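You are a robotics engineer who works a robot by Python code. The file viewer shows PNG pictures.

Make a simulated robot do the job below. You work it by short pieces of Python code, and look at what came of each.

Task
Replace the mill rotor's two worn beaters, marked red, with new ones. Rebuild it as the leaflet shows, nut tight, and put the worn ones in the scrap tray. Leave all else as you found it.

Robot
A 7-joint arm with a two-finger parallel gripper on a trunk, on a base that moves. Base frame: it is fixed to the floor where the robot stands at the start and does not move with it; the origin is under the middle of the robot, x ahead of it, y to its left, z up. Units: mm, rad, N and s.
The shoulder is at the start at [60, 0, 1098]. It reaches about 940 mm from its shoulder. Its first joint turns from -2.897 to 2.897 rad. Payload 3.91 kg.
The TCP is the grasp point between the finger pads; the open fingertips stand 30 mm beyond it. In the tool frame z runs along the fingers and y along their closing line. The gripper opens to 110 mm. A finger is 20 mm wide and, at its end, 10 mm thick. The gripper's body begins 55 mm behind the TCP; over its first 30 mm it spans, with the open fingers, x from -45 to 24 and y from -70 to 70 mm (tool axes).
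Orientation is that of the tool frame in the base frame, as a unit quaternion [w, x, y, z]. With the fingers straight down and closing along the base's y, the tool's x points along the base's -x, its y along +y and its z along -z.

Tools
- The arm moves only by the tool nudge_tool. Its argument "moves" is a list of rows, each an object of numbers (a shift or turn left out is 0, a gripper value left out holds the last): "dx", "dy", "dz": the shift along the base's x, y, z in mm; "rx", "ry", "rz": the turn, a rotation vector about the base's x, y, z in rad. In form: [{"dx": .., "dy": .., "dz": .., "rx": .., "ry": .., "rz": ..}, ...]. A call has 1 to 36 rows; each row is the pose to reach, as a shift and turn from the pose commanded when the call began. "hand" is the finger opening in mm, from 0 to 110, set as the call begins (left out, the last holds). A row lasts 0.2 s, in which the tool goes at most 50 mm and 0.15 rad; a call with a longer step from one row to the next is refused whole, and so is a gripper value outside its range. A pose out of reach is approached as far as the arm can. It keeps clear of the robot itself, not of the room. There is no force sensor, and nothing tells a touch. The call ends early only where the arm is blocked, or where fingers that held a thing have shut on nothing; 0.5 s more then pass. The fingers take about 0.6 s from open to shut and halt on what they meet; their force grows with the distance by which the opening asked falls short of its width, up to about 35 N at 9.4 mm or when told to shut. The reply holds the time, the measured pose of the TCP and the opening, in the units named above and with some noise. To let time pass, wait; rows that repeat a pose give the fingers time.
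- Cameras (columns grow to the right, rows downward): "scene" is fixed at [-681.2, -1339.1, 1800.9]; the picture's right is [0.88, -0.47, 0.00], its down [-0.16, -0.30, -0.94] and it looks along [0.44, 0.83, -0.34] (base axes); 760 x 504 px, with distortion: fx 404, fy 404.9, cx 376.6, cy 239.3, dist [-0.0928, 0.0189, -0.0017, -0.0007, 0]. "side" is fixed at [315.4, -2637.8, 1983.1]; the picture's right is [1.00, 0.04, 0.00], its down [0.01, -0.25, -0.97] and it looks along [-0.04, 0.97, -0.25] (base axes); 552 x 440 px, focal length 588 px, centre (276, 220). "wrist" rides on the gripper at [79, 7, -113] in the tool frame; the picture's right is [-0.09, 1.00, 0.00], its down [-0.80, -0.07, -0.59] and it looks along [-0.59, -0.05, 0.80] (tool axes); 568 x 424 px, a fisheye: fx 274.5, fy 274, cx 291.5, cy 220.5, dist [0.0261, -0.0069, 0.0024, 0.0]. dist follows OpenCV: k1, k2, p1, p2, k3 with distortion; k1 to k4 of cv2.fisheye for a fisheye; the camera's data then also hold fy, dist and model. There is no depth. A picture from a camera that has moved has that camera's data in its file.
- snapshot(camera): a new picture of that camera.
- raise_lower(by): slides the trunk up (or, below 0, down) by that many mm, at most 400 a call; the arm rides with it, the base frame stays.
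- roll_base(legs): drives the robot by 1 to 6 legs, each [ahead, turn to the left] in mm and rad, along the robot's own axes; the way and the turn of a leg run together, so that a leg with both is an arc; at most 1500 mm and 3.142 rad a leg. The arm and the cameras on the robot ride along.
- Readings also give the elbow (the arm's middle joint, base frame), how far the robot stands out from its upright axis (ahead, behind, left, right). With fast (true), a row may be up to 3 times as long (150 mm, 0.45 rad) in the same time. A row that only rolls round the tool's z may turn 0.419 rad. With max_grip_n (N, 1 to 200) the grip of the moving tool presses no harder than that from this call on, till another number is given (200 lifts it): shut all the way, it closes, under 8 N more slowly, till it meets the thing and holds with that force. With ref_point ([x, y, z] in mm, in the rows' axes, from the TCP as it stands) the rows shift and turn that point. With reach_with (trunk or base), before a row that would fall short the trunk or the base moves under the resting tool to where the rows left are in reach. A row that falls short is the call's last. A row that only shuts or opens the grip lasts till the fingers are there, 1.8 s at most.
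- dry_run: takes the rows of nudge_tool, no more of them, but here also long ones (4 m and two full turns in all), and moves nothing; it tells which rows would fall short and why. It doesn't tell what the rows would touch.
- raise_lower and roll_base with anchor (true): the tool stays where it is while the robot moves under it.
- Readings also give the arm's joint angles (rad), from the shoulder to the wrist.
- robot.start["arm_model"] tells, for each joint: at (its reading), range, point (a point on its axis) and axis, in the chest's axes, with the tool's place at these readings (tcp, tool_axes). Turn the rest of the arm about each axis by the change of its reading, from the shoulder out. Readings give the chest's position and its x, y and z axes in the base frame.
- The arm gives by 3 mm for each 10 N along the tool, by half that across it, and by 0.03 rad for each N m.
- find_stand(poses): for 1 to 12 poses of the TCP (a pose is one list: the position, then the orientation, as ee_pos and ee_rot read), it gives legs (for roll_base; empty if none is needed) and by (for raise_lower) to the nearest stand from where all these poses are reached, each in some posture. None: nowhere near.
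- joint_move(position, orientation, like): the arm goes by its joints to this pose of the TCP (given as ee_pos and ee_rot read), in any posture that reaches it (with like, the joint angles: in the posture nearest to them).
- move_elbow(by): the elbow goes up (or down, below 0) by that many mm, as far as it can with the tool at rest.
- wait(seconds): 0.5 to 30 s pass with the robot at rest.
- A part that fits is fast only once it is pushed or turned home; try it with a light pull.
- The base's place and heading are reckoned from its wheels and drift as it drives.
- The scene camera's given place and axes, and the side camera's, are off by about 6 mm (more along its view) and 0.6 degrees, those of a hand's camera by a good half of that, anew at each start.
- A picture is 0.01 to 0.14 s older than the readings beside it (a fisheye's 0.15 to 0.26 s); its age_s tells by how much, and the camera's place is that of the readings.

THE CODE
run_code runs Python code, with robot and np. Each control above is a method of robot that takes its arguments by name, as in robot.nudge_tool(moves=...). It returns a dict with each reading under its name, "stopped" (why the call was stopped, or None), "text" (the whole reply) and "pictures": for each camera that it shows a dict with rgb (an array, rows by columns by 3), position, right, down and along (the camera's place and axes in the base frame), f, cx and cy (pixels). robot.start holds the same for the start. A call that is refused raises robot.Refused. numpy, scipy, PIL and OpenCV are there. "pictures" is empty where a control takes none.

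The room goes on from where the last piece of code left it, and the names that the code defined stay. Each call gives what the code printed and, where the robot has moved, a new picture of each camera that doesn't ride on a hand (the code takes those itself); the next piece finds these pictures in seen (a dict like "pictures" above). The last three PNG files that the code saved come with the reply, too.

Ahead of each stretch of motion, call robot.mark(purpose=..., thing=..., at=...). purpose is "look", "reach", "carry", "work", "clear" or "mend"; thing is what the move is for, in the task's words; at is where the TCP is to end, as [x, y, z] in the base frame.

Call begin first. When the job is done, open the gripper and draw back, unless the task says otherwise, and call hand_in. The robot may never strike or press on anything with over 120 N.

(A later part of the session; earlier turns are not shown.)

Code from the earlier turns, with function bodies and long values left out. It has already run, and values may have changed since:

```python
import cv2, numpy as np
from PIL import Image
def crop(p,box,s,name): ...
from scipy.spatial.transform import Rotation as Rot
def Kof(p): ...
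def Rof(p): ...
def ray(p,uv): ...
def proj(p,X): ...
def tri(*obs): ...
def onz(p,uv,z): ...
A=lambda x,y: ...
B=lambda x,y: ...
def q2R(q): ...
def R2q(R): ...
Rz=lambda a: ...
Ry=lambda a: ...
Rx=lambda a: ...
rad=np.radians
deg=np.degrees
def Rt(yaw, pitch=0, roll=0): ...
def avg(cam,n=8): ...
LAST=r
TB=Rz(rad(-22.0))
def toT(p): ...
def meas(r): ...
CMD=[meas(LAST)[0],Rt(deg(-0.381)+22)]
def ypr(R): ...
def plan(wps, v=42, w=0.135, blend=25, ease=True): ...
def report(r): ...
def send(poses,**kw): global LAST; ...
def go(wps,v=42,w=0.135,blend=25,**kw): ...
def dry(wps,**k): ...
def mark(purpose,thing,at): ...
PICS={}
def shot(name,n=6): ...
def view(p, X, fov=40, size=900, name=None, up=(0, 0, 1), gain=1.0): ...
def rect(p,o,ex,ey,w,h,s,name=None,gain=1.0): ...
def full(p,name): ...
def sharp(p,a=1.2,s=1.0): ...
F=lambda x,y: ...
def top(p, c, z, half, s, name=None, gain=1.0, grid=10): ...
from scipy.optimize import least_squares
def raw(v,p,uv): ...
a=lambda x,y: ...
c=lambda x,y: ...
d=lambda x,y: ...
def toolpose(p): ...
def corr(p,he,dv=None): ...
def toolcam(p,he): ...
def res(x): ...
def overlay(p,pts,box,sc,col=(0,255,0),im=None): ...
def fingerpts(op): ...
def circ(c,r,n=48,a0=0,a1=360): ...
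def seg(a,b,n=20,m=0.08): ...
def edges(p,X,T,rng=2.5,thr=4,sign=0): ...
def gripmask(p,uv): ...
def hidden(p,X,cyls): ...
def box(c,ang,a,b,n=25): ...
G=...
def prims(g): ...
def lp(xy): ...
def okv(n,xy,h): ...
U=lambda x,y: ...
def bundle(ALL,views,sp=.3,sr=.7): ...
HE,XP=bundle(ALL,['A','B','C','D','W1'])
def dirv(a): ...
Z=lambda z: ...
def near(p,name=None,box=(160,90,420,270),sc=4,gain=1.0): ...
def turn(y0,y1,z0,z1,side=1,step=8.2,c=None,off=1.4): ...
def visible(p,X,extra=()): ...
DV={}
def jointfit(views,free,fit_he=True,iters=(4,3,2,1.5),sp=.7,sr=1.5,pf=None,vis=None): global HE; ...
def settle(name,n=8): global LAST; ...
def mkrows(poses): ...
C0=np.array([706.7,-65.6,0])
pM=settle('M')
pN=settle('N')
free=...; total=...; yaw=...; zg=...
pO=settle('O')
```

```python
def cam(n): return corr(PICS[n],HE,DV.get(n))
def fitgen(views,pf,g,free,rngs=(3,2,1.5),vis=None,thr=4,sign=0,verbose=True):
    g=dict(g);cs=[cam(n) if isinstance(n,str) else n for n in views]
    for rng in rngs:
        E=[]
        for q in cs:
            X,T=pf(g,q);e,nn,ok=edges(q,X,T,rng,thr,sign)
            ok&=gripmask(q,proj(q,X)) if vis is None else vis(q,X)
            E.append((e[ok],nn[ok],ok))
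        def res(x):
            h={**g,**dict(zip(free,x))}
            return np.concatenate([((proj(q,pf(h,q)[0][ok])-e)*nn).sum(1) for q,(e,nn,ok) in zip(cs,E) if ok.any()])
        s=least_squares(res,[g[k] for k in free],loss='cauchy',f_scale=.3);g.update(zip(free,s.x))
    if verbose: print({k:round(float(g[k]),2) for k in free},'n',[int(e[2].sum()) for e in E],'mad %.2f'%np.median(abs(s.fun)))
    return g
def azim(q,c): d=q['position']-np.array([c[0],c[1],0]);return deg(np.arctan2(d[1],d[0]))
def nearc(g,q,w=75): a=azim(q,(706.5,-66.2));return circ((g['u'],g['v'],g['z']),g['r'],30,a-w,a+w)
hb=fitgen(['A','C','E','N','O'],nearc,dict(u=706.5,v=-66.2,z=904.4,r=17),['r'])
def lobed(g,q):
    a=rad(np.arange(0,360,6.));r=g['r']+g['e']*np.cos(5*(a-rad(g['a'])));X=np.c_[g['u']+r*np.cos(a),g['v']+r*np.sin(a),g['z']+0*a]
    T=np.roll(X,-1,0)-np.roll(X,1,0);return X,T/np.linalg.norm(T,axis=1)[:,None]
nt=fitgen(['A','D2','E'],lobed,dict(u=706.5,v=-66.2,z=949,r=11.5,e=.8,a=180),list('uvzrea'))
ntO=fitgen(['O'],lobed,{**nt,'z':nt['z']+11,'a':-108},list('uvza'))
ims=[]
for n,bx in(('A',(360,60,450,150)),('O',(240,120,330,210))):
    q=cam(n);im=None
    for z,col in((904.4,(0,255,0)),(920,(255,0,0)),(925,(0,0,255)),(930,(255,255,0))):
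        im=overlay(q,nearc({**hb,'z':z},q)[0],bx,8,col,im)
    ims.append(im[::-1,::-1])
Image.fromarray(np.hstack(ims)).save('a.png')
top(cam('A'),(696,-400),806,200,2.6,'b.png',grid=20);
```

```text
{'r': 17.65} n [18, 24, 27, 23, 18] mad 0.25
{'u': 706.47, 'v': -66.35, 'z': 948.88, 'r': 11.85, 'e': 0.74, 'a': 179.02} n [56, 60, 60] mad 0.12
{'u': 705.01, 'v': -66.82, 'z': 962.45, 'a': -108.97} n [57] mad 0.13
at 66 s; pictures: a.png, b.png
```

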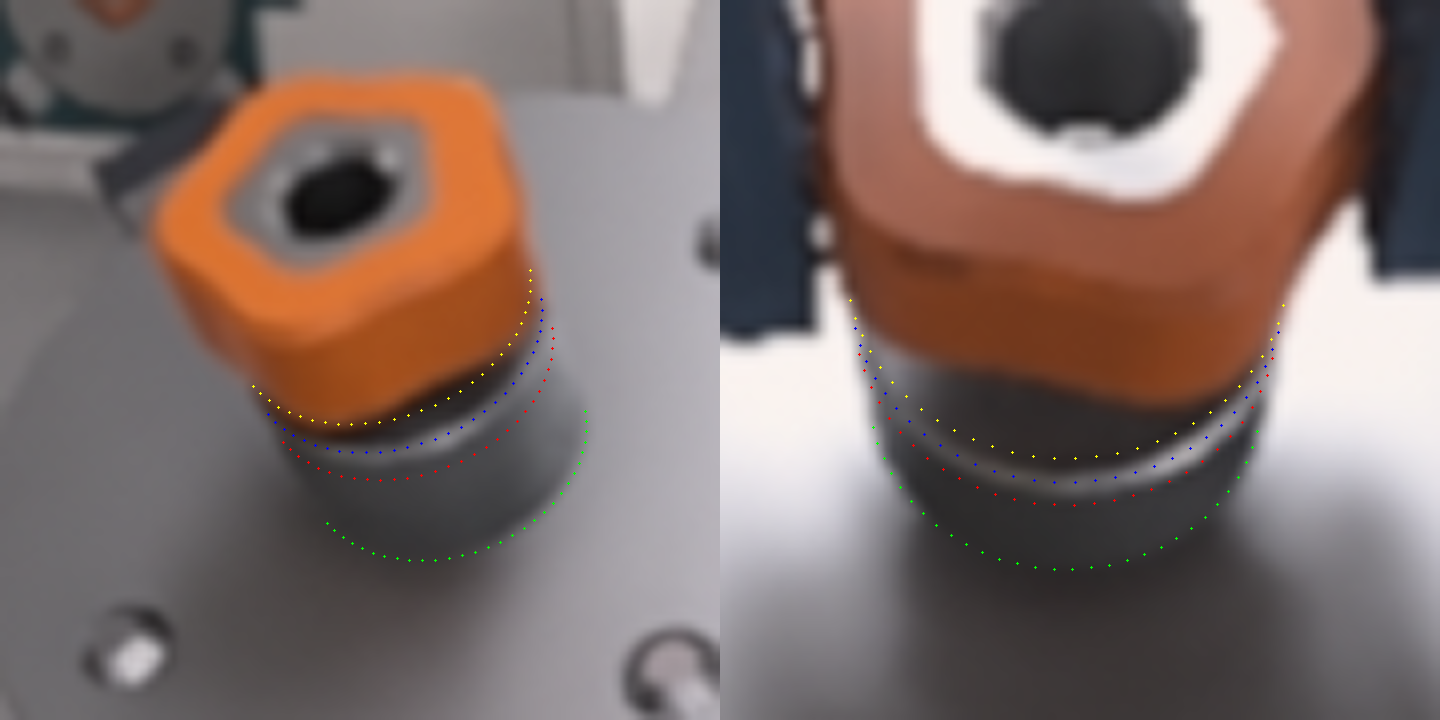

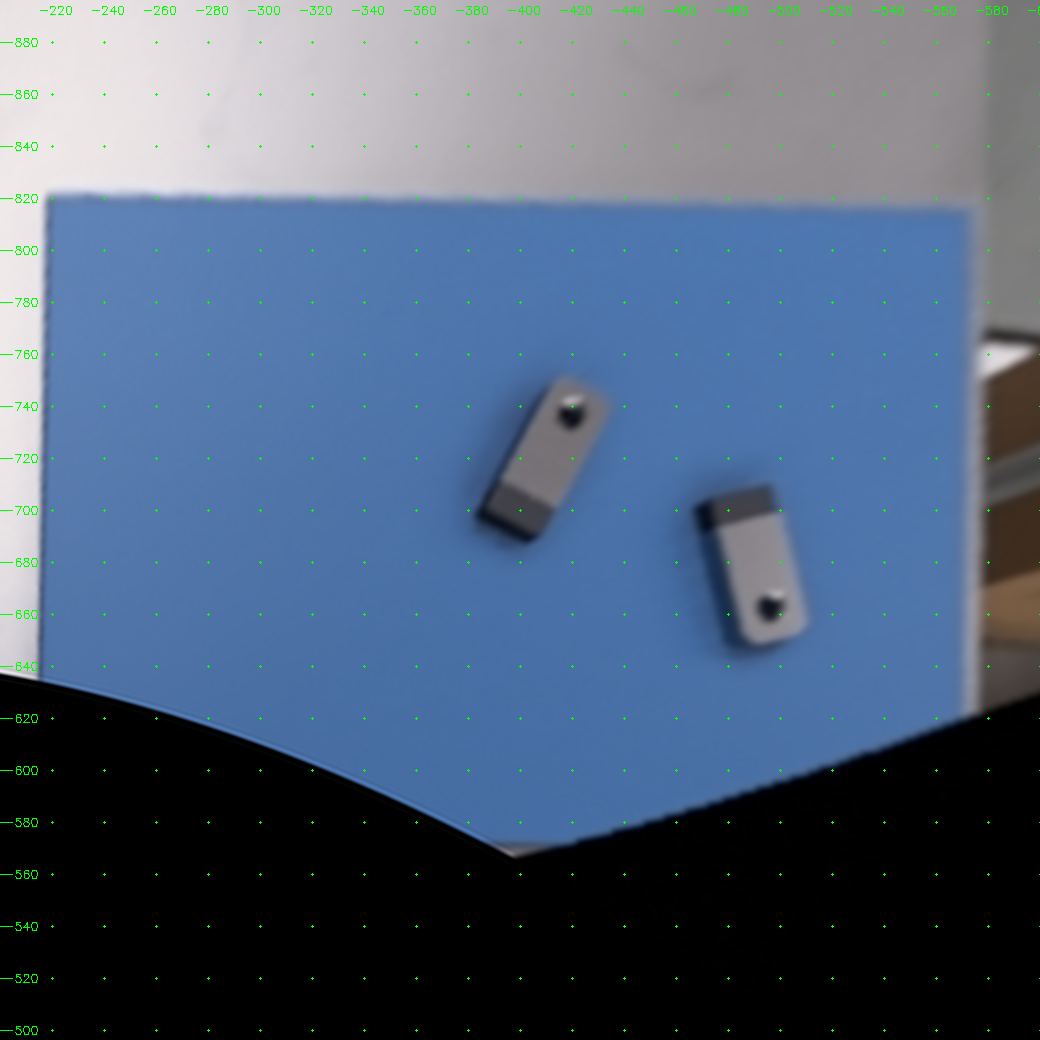

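```python
AM=robot.start['arm_model']
def fk(q):
    R=np.array(AM['tool_axes'],float).T;p=np.array(AM['tcp'],float)
    for i in range(6,-1,-1):
        Q=Rot.from_rotvec(np.array(AM['axis'][i])*(q[i]-AM['at'][i])).as_matrix();c=np.array(AM['point'][i]);p=c+Q@(p-c);R=Q@R
    Ca=np.array(LAST['chest axes']).T
    return TB.T@(np.array(LAST['chest position'])+Ca@p),TB.T@Ca@R
def ik(p,R,q0,q3=0):
    def f(q):
        a,B_=fk(q);return np.r_[a-p,300*Rot.from_matrix(B_@R.T).as_rotvec(),30*(q[2]-q3)]
    return least_squares(f,q0).x
print(fk(LAST['joint angles'])[0])
for p,y in(((706,-66,940),-45),((660,-112,900),-135),((600,-250,835),-135),((600,-370,835),-45),((715,-405,835),-205),((680,-490,835),13),((990,-140,860),-45)):
    print(p,y,ik(np.array(p),Rt(y),[.3,.4,0,2,0,.6,-rad(y)-.3]))
dry([(CMD[0]+Z(35),Rt(-18),15),([790,-370,950],Rt(-80)),([795,-390,860],Rt(-90))])
```

```text
[705.94 -66.83 969.56]
(706, -66, 940) -45 [ 0.06  0.42 -0.    2.19  0.    0.53  0.73]
(660, -112, 900) -135 [ 0.2   0.46 -0.    2.33  0.    0.35  2.16]
(600, -250, 835) -135 [0.62 0.65 0.   2.32 0.   0.18 1.74]
(600, -370, 835) -45 [ 0.84  0.73 -0.    2.05  0.    0.35 -0.06]
(715, -405, 835) -205 [ 0.73  0.89 -0.    1.66  0.    0.59  2.85]
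(680, -490, 835) 13 [ 0.88  0.95  0.    1.5   0.    0.68 -1.1 ]
(990, -140, 860) -45 [ 0.15  1.19 -0.    0.9   0.    1.05  0.64]
every row is in reach
at 66 s; pictures: scene, side
```

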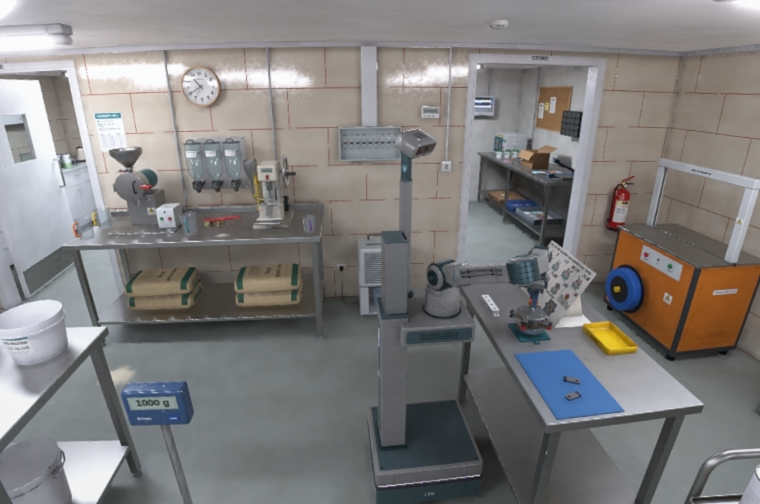

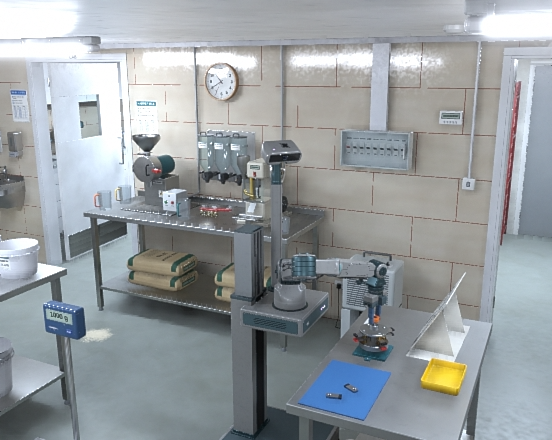

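```python
NUT=np.array([793,-385,0.]);NUTY=-90
mark('carry','nut',NUT+Z(837))
go([(CMD[0]+Z(35),Rt(-18),14),([785,-360,950],Rt(-85)),(NUT+Z(862),Rt(NUTY),30)],blend=40)
pP=settle('P')
jointfit(['A','C','D2','E','F','I','K','L','M','N','O','P'],list(G))
Image.fromarray(overlay(cam('P'),prims(G)[0],(0,0,568,300),2.7)[::-1,::-1]).save('a.png')
crop(avg('side'),(310,305,410,410),9,'b.png')
```

```text
t 69.5 pos [ 793.35 -386.23  860.5 ] ypr [-89.86  -0.13  -0.19] err [ 0.35 -1.23 -1.5 ] open 39.0 q [1.271, 1.377, 1.244, 1.452, 1.813, -1.279, -1.457] chest z 1097.9  
HE [ 1.83  4.04 -2.72 -8.64 -1.93  6.2 ] {'cu': 706.34, 'cv': -66.16, 'zc': 904.5, 'Rc': 61.89, 'Rp': 46.18, 'a0': -0.94, 'rh': 5.76, 'mu': 696.26, 'mv': -399.59, 'mz': 802.03, 'ma': -0.92, 'mA': 251.5, 'mB': 367.59, 'bz': 810.4, 'bA': 140.0, 'bB': 140.05, 'ba': -0.99, 'bu': 706.71, 'bv': -66.33}
A 229 mad 0.14 dv [-0.47  0.62 -0.74 -0.35  1.56 -1.53] tool [ 670.28 -171.38 1043.46] [-0.05 26.6  -0.24] -cmd [ 0.28 -1.38 -1.54]
C 214 mad 0.24 dv [-0.06 -0.12 -0.19 -0.71 -0.89  3.73] tool [ 741.81    9.15 1029.74] [-69.83  20.11   0.04] -cmd [-0.19 -0.85 -0.26]
D2 235 mad 0.13 dv [ 0.31 -0.48  0.27 -1.03  0.51  0.45] tool [ 708.21  -71.23 1005.79] [-125.74   -0.08   -0.12] -cmd [ 0.21 -1.23  0.79]
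E 177 mad 0.13 dv [-0.28  0.3   0.19  1.11  0.96 -0.23] tool [707.4  -66.65 959.19] [-125.98   -0.1    -0.17] -cmd [-0.13 -0.63  0.19]
F 191 mad 0.13 dv [ 0.11  0.66  0.74  0.52  0.41 -1.43] tool [706.17 -66.8  958.95] [-125.95   -0.1    -0.28] -cmd [-1.37 -0.78 -0.05]
I 179 mad 0.14 dv [ 0.79 -0.47  0.28  0.63  0.07 -0.04] tool [707.05 -66.02 958.53] [17.92 -0.05 -0.21] -cmd [ 0.96 -1.47 -4.97]
K 103 mad 0.23 dv [-0.84  0.02 -0.22 -0.17  0.46 -0.6 ] tool [706.21 -65.51 958.19] [89.93  0.19 -0.28] -cmd [ 1.01 -0.01 -0.81]
L 180 mad 0.14 dv [-0.66  0.02 -0.14  0.91  0.33  0.39] tool [706.87 -66.15 959.78] [18.22  0.14 -0.18] -cmd [ 0.98 -1.6  -3.72]
M 220 mad 0.13 dv [ 0.27  0.1   0.05 -0.04  0.49 -0.77] tool [706.59 -66.14 961.66] [-18.14   0.13   0.01] -cmd [ 0.07  0.03 -4.14]
N 224 mad 0.12 dv [ 0.66 -0.63  0.06 -0.13  0.08  0.18] tool [706.7  -66.27 964.62] [-18.15   0.19  -0.01] -cmd [ 0.18 -0.1  -4.28]
O 226 mad 0.13 dv [ 0.06 -0.02  0.35 -0.57 -0.15  0.16] tool [705.9  -67.22 968.92] [-18.02  -0.07   0.07] -cmd [-0.61 -1.05 -0.78]
P 35 mad 0.12 dv [ 0.1  -0.   -0.64 -0.67 -0.62 -0.13] tool [ 792.67 -387.16  860.41] [-89.74  -0.09  -0.14] -cmd [-0.33 -2.16 -1.59]
at 70 s; pictures: scene, side, a.png, b.png
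```

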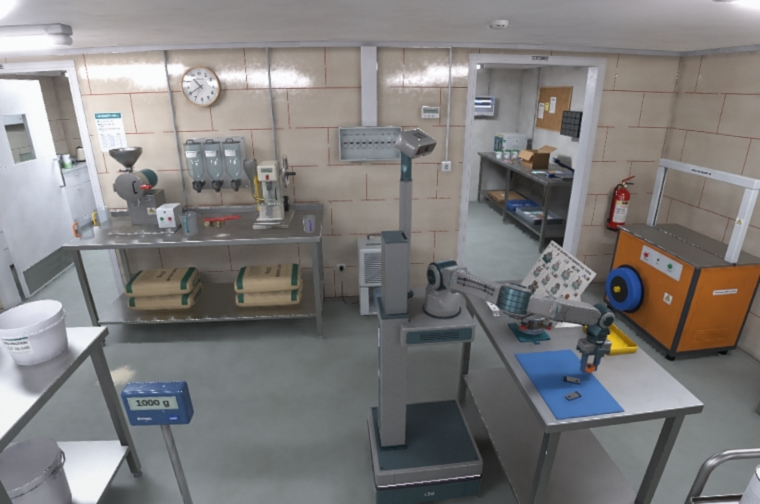

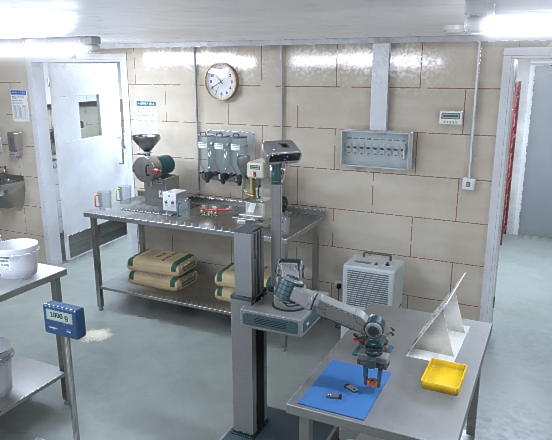

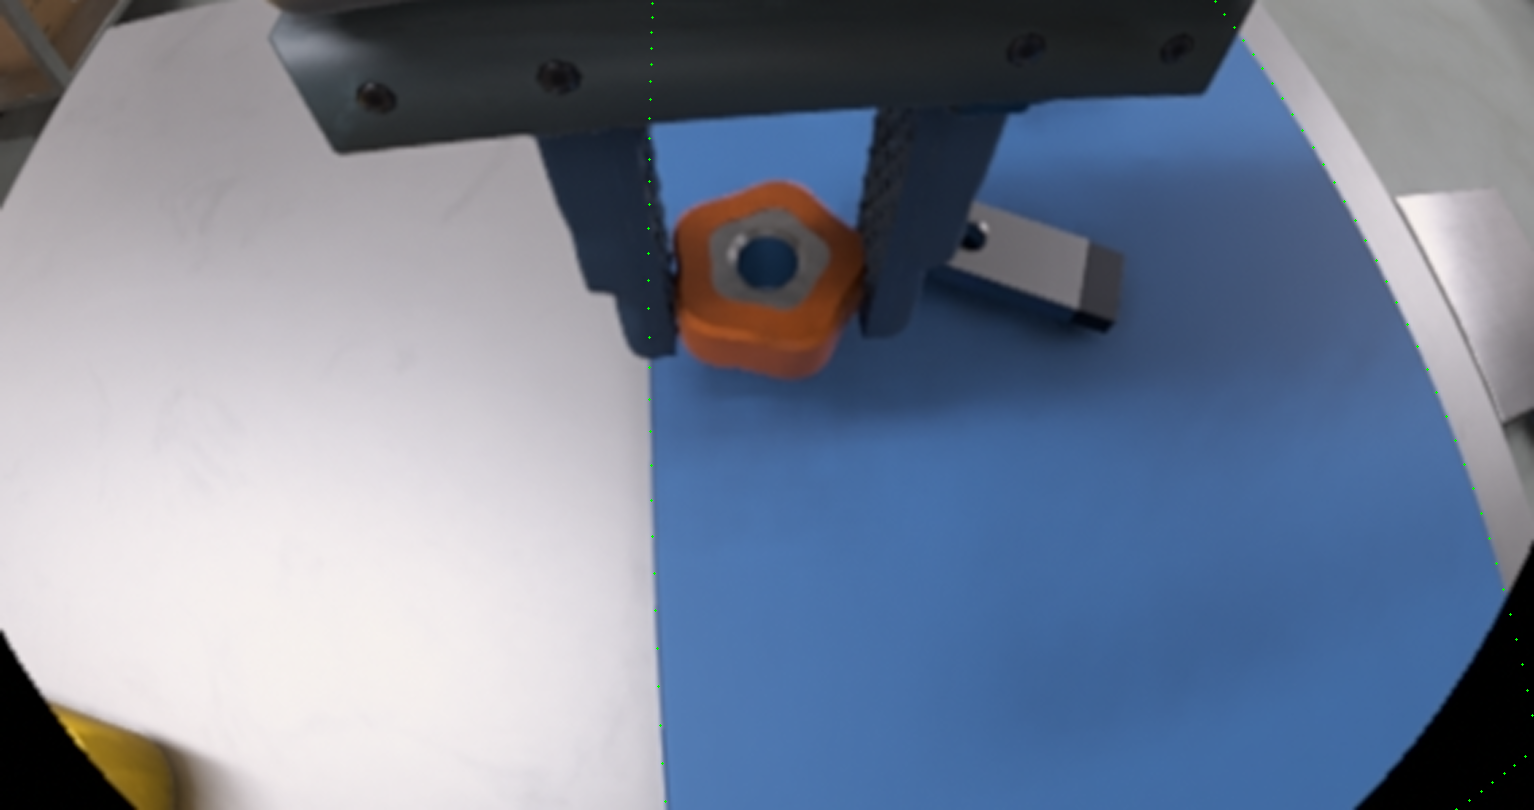

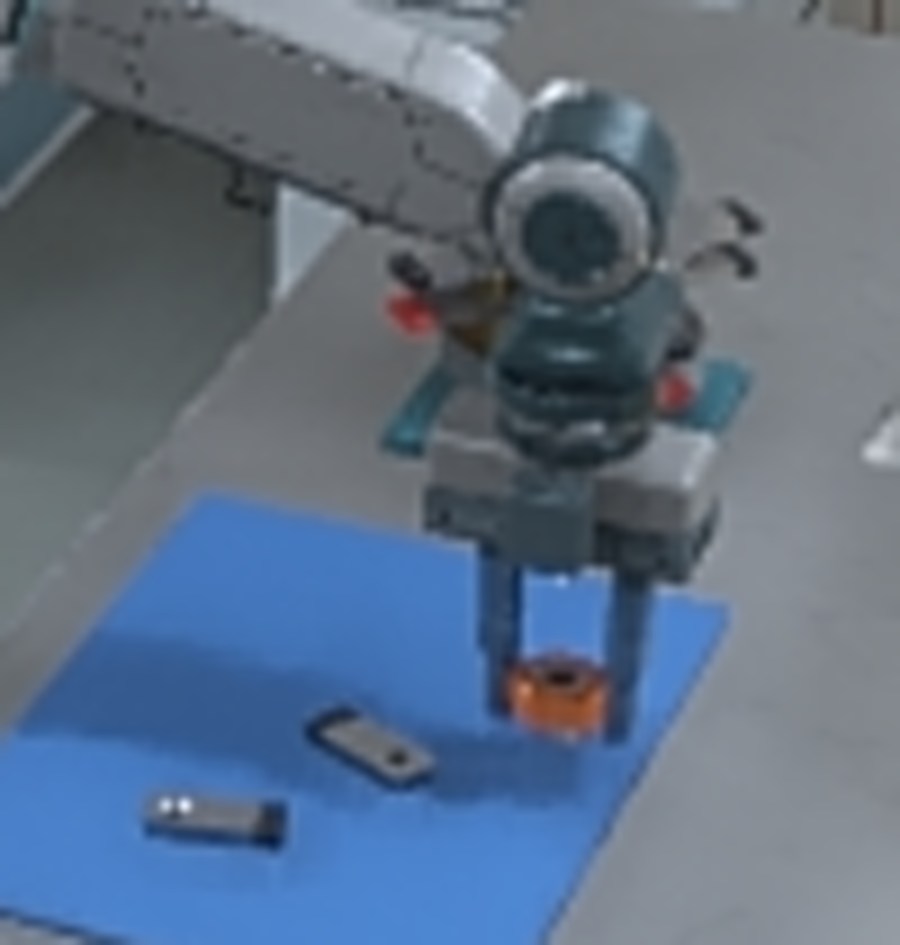

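```python
go([(NUT+Z(836),Rt(NUTY))],v=10)
pQ=shot('Q');print(toolpose(pQ)[0])
mark('clear','nut',NUT+Z(900))
send([(CMD[0],CMD[1])],hand=56)
pQ2=shot('Q2');print(toolpose(pQ2)[0])
go([(NUT+np.array([-8,15,930]),Rt(NUTY))],v=35)
pR=settle('R');jointfit(['R'],[],fit_he=False)
near(pQ2,'a.png',(110,20,470,280),3);full(pR,'b.png')
```

```text
t 71.2 pos [ 793.91 -387.08  838.6 ] ypr [-89.92   0.06   0.09] err [ 0.91 -2.08  2.6 ] open 39.0 q [1.262, 1.407, 1.216, 1.447, 1.787, -1.246, -1.449] chest z 1098.1  
[ 793.4  -386.49  838.18]
t 71.8 pos [ 792.85 -386.86  836.9 ] ypr [-89.92   0.06   0.09] err [-0.15 -1.86  0.9 ] open 55.9 q [1.262, 1.408, 1.213, 1.449, 1.785, -1.243, -1.447] chest z 1097.8  
[ 792.33 -386.48  836.13]
t 73.1 pos [ 786.52 -369.04  929.4 ] ypr [-89.76   0.09  -0.06] err [ 1.52  0.96 -0.6 ] open 55.9 q [1.302, 1.271, 1.319, 1.525, 1.888, -1.346, -1.421] chest z 1098.2  
HE [ 1.83  4.04 -2.72 -8.64 -1.93  6.2 ] {}
R 64 mad 0.12 dv [-0.09  0.5  -0.91  0.09 -0.71 -0.31] tool [ 786.04 -369.55  929.32] [-89.89   0.09   0.01] -cmd [ 1.04  0.45 -0.68]
at 74 s; pictures: scene, side, a.png, b.png
```

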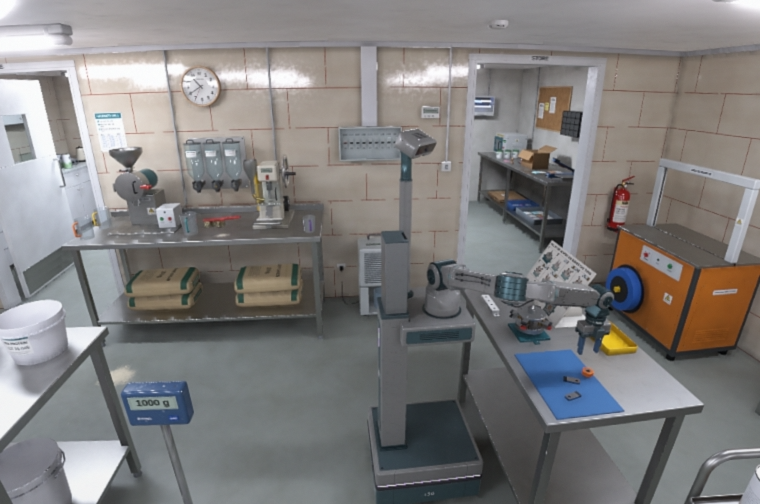

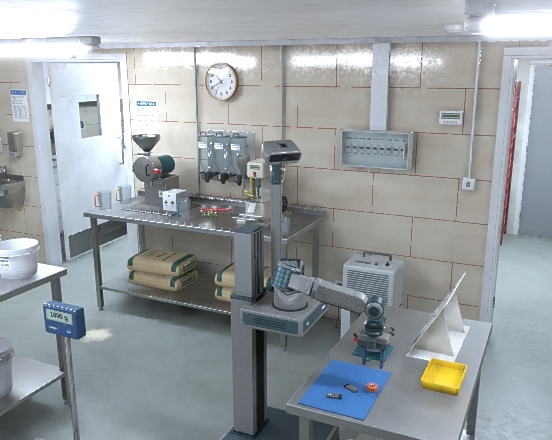

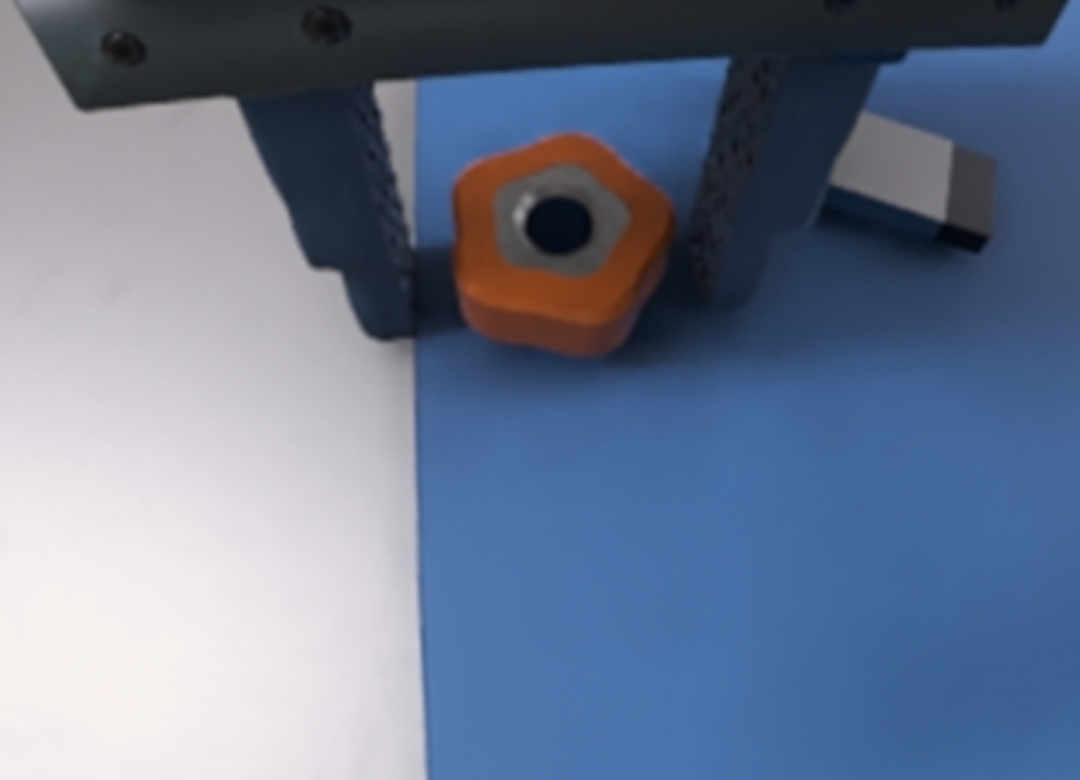

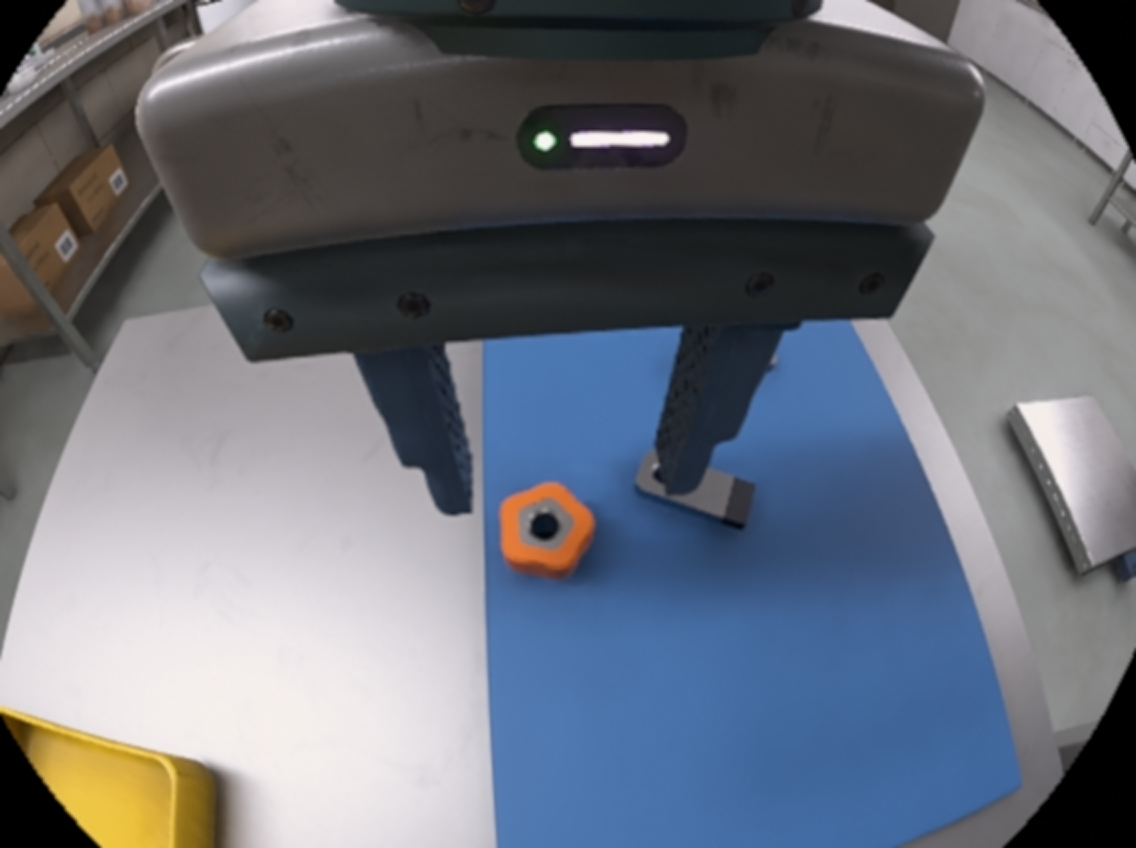

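```python
q0=np.array(LAST['joint angles'])
for tgt,y in(((722,-130,1030),-90),((735,-200,1020),-70)):
    q1=ik(np.array(tgt),Rt(y),[.3,.3,0,2,0,.8,1.2]);print(q1)
    for t in np.linspace(0,1,11):
        p,R=fk(q0+(q1-q0)*t);print(round(t,1),p,ypr(R),'cam',p+R@[100,0,-110])
```

```text
[ 0.21  0.29 -0.    2.05 -0.    0.8   1.36]
0.0 [ 786.   -369.16  929.47] [-89.86   0.12  -0.05] cam [ 785.85 -268.93 1039.26]
0.1 [ 836.82 -364.37  928.39] [-95.77  12.69  10.3 ] cam [ 829.47 -241.67 1012.01]
0.2 [ 885.7  -345.36  940.76] [-99.63  18.8   23.94] cam [ 862.95 -212.62 1003.71]
0.3 [ 926.1  -308.97  959.06] [-99.57  19.22  36.31] cam [ 882.44 -176.25 1009.84]
0.4 [ 950.7  -258.91  975.98] [-94.98  16.13  44.2 ] cam [ 884.54 -134.73 1023.94]
0.5 [ 954.48 -204.12  987.04] [-87.58  11.25  46.63] cam [ 869.83  -94.79 1041.62]
0.6 [ 936.35 -155.3   991.83] [-80.3    5.45  43.88] cam [ 843.16  -62.6  1061.26]
0.7 [ 898.97 -121.27  993.58] [-75.93  -0.35  36.62] cam [ 811.16  -40.75 1082.49]
0.8 [ 847.32 -106.56  997.49] [-76.29  -4.53  25.72] cam [ 779.18  -28.64 1104.19]
0.9 [ 786.82 -110.84 1008.58] [-81.51  -4.94  12.68] cam [ 749.61  -25.01 1124.11]
1.0 [ 722. -130. 1030.] [-90.  -0.   0.] cam [ 722.  -30. 1140.]
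[ 0.36  0.38 -0.    1.95 -0.    0.81  0.87]
0.0 [ 786.   -369.16  929.47] [-89.86   0.12  -0.05] cam [ 785.85 -268.93 1039.26]
0.1 [ 833.12 -374.26  925.89] [-94.23  12.82   9.79] cam [ 823.44 -251.65 1009.4 ]
0.2 [ 879.14 -366.7   936.2 ] [-96.63  20.34  22.33] cam [ 852.54 -233.61  996.86]
0.3 [ 918.57 -342.61  953.07] [-95.73  23.16  33.99] cam [ 870.14 -209.3   997.59]
0.4 [ 944.72 -304.45  969.12] [-90.74  22.74  41.84] cam [ 872.95 -179.61 1006.03]
0.5 [ 952.34 -259.83  979.54] [-82.64  20.21  44.62] cam [ 860.23 -149.83 1018.48]
0.6 [ 939.31 -218.55  983.58] [-73.67  16.    42.44] cam [ 834.76 -125.7  1034.04]
0.7 [ 906.93 -189.29  984.29] [-66.43  10.5   36.1 ] cam [ 801.74 -110.24 1053.47]
0.8 [ 858.95 -176.95  987.11] [-62.99   4.73  26.4 ] cam [ 766.43 -103.14 1077.06]
0.9 [ 800.16 -181.78  997.69] [-64.33   0.53  14.01] cam [ 732.41 -102.31 1103.49]
1.0 [ 735. -200. 1020.] [-70.  -0.   0.] cam [ 700.8  -106.03 1130.  ]
at 74 s; pictures: none, as the robot has not moved
```

```python
CC=np.array([706.4,-66.2,0])
mark('reach','cover disc',CC+Z(939))
go([(CC+np.array([25,-110,995]),Rt(-160)),(CC+np.array([0,.5,995]),Rt(-180)),(CC+np.array([0,.5,939]),Rt(-180),16)],blend=30)
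pS=settle('S');jointfit(['S'],[],fit_he=False)
near(pS,'a.png',(110,20,470,280),3.5);
```

```text
t 77.3 pos [706.53 -66.15 939.1 ] ypr [-179.9    -0.11   -0.02] err [ 0.13 -0.45  0.1 ] open 55.9 q [0.991, 0.831, 1.19, 2.194, 2.087, -0.904, 0.874] chest z 1098.5  
HE [ 1.83  4.04 -2.72 -8.64 -1.93  6.2 ] {}
S 188 mad 0.13 dv [-0.26  1.54 -0.84  1.36 -2.08  2.89] tool [705.27 -66.34 937.93] [-179.97   -0.14   -0.17] -cmd [-1.13 -0.64 -1.07]
at 78 s; pictures: scene, side, a.png
```

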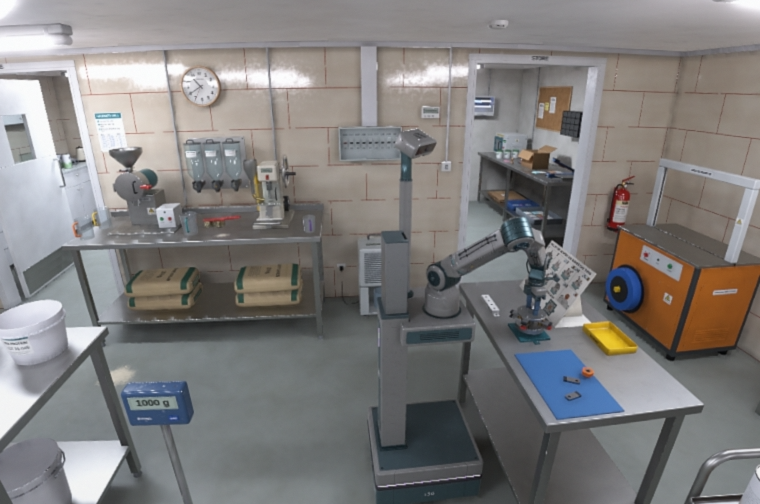

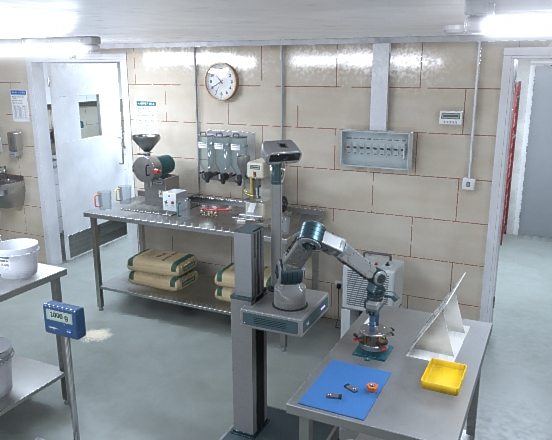

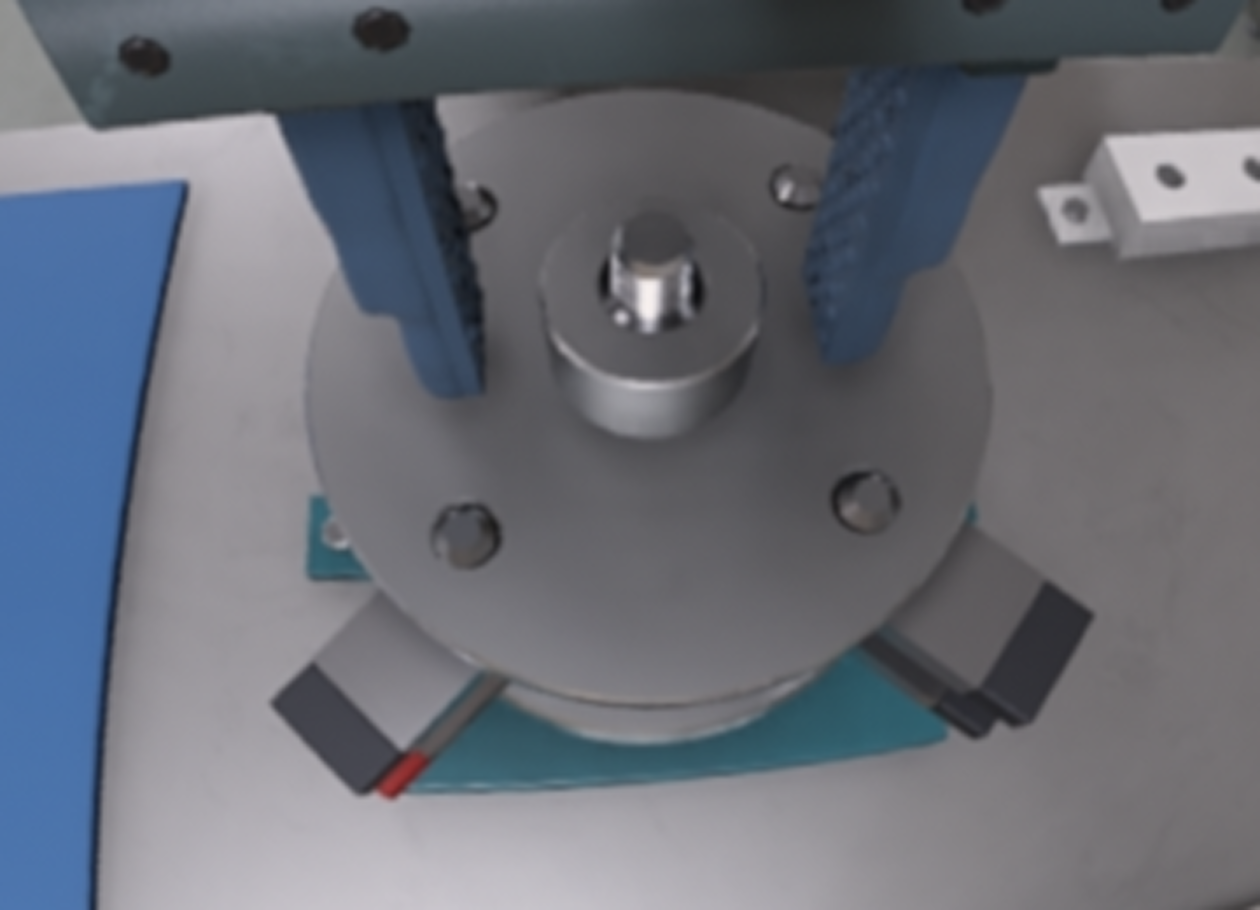

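```python
send([(CC+np.array([.5,.5,939]),Rt(-180))],hand=0)
pT=settle('T');jointfit(['T'],[],fit_he=False)
COV=np.array([755,-286,0.])
mark('carry','cover disc',COV+Z(845))
go([(CMD[0]+Z(14),Rt(-180),6),(CMD[0]+Z(62),Rt(-180),14)])
pU=settle('U')
near(pT,'a.png',(110,20,470,280),3);near(pU,'b.png',(110,20,470,280),3);crop(avg('side'),(345,295,405,370),12,'c.png')
```

```text
t 78.8 pos [706.53 -66.15 939.1 ] ypr [-179.9   -0.     0. ] err [-0.37 -0.45  0.1 ] open 35.6 q [0.991, 0.831, 1.19, 2.192, 2.087, -0.906, 0.873] chest z 1098.5  
HE [ 1.83  4.04 -2.72 -8.64 -1.93  6.2 ] {}
T 192 mad 0.13 dv [-0.29  1.62 -0.75  1.34 -2.03  2.82] tool [705.4  -66.17 938.01] [-179.93   -0.08   -0.19] -cmd [-1.5  -0.47 -0.99]
t 81.2 pos [ 705.35  -65.65 1000.9 ] ypr [-179.9   -0.     0. ] err [-1.55  0.05 -0.1 ] open 35.6 q [1.098, 0.752, 1.356, 2.157, 2.243, -1.018, 0.773] chest z 1098.1
at 82 s; pictures: scene, side, a.png, b.png, c.png
```

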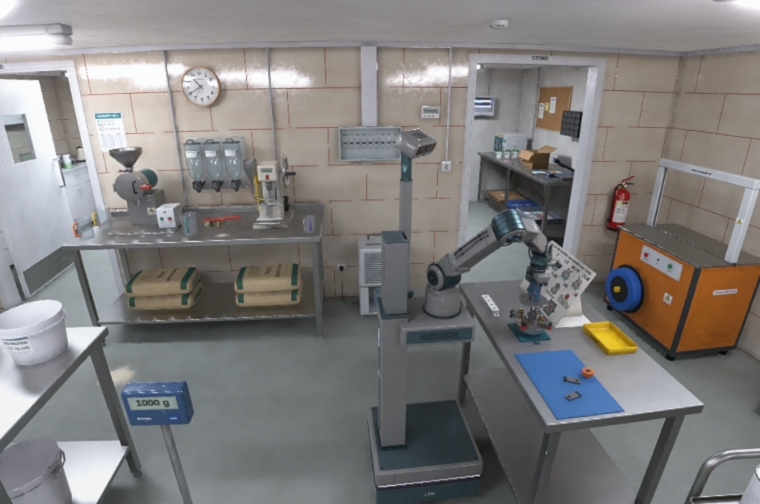

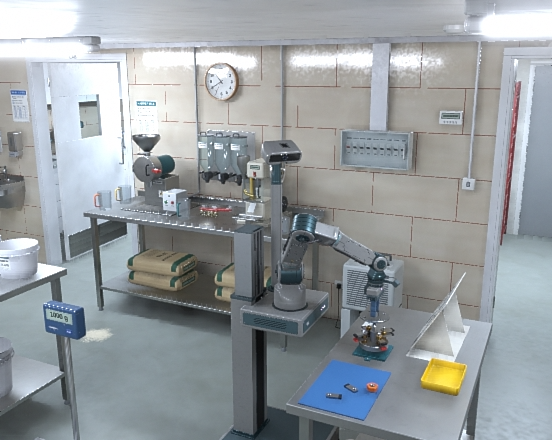

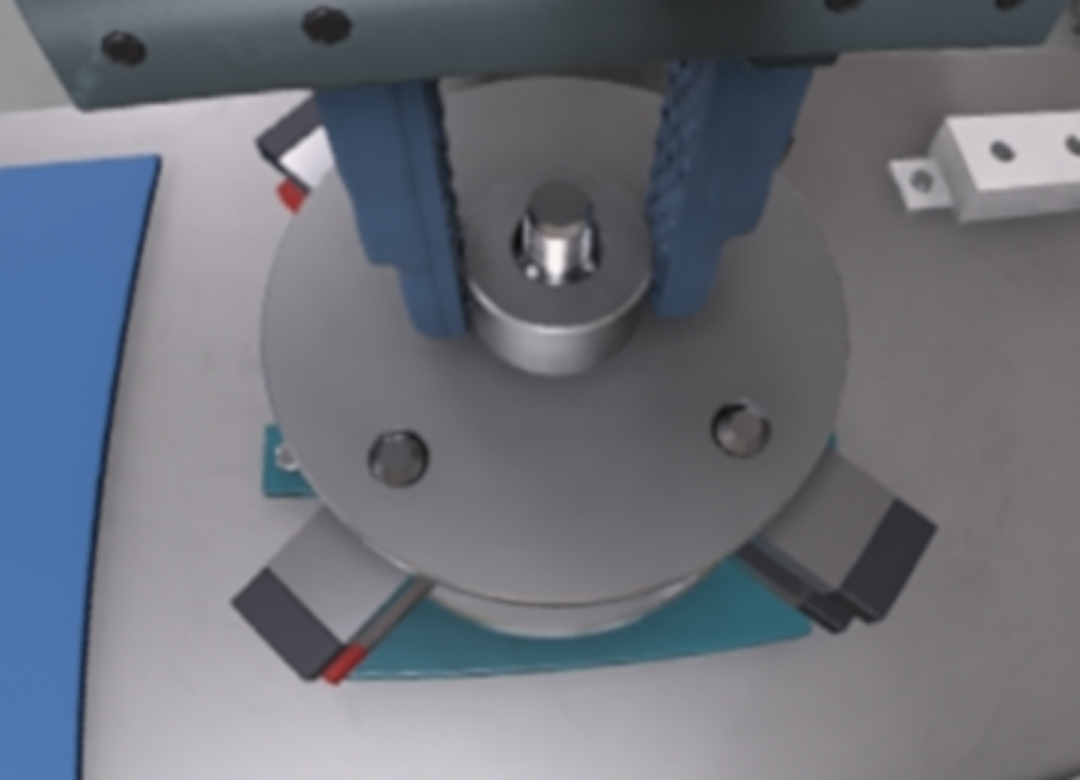

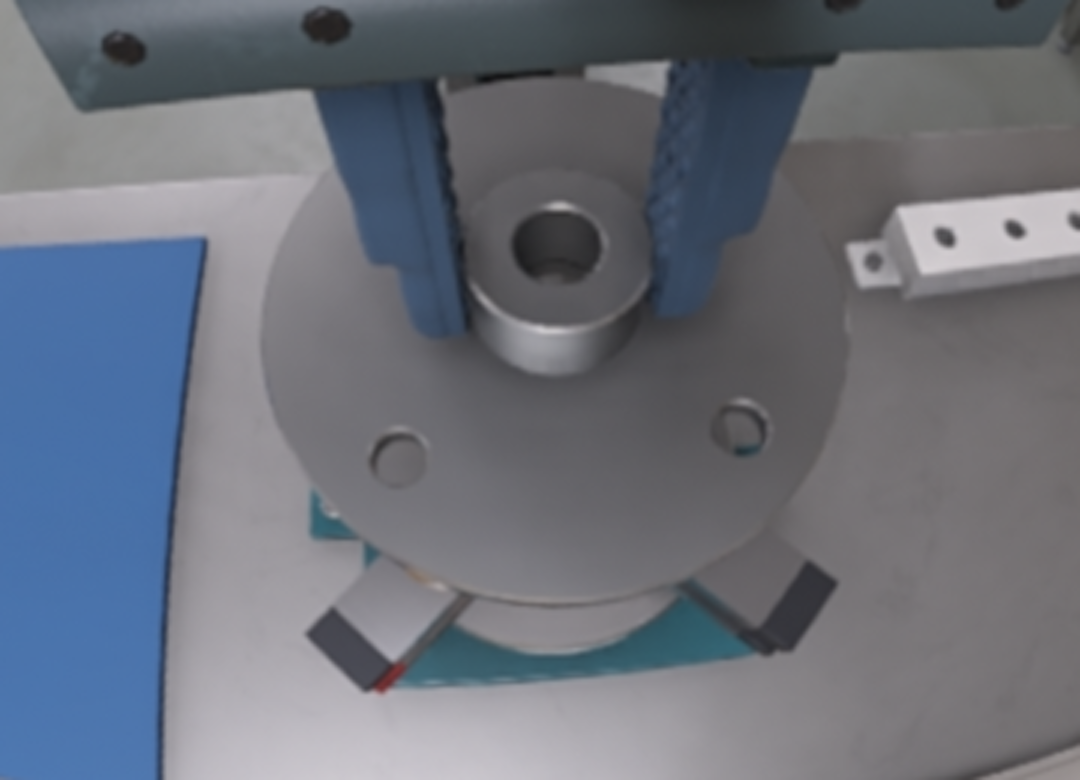

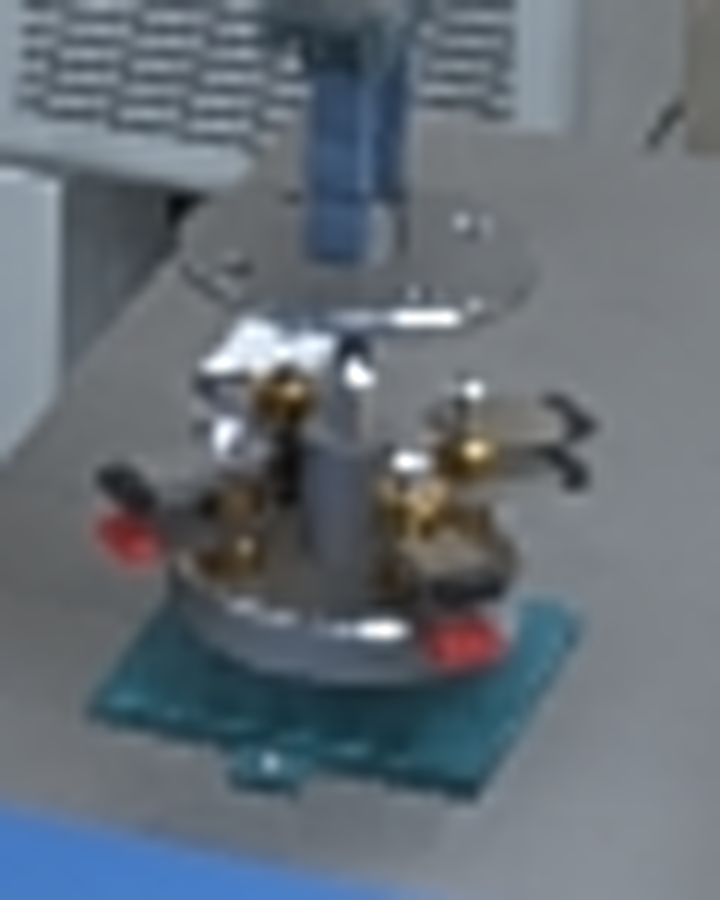

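```python
go([(COV+np.array([-4,15,992]),Rt(-180),38),(COV+Z(865),Rt(-180),32),(COV+Z(842.5),Rt(-180),8)],blend=45)
pV=shot('V');print(toolpose(pV)[0])
mark('clear','cover disc',COV+Z(900))
send([(CMD[0],CMD[1])],hand=48)
pV2=shot('V2');print(toolpose(pV2)[0])
A0=-0.95
PFR=CC+46*dirv(A0-135);PBR=CC+46*dirv(A0-45);print(PFR,PBR)
YF=-136;YB=-226
mark('reach','upper beater on the front right pin',PFR+12*dirv(YF)+Z(917))
go([(COV+Z(900),Rt(-180),25),(COV+np.array([-25,50,975]),Rt(-165)),(PFR+12*dirv(YF)+Z(975),Rt(YF))],blend=30)
pW=settle('W')
near(pV2,'a.png',(110,20,470,280),3);near(pW,'b.png',(110,0,470,280),3.6);
```

```text
t 84.5 pos [ 755.75 -285.15  846.  ] ypr [-179.9   -0.     0. ] err [0.75 0.85 3.5 ] open 35.7 q [1.204, 1.147, 1.021, 1.805, 1.93, -0.979, 0.37] chest z 1098.4  
[ 754.1  -285.54  846.4 ]
t 85.1 pos [ 756.35 -287.71  844.9 ] ypr [-179.9   -0.     0. ] err [ 1.35 -1.71  2.4 ] open 47.6 q [1.203, 1.15, 1.016, 1.805, 1.923, -0.972, 0.375] chest z 1098.2  
[ 755.16 -286.92  845.01]
[673.34 -98.18   0.  ] [738.38 -99.26   0.  ]
t 87.6 pos [ 665.26 -106.55  974.3 ] ypr [-136.21   -0.25   -0.07] err [ 0.55 -0.03 -0.7 ] open 47.6 q [1.286, 0.892, 1.45, 2.292, 2.056, -1.061, 0.073] chest z 1098.0
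at 88 s; pictures: scene, side, a.png, b.png
```

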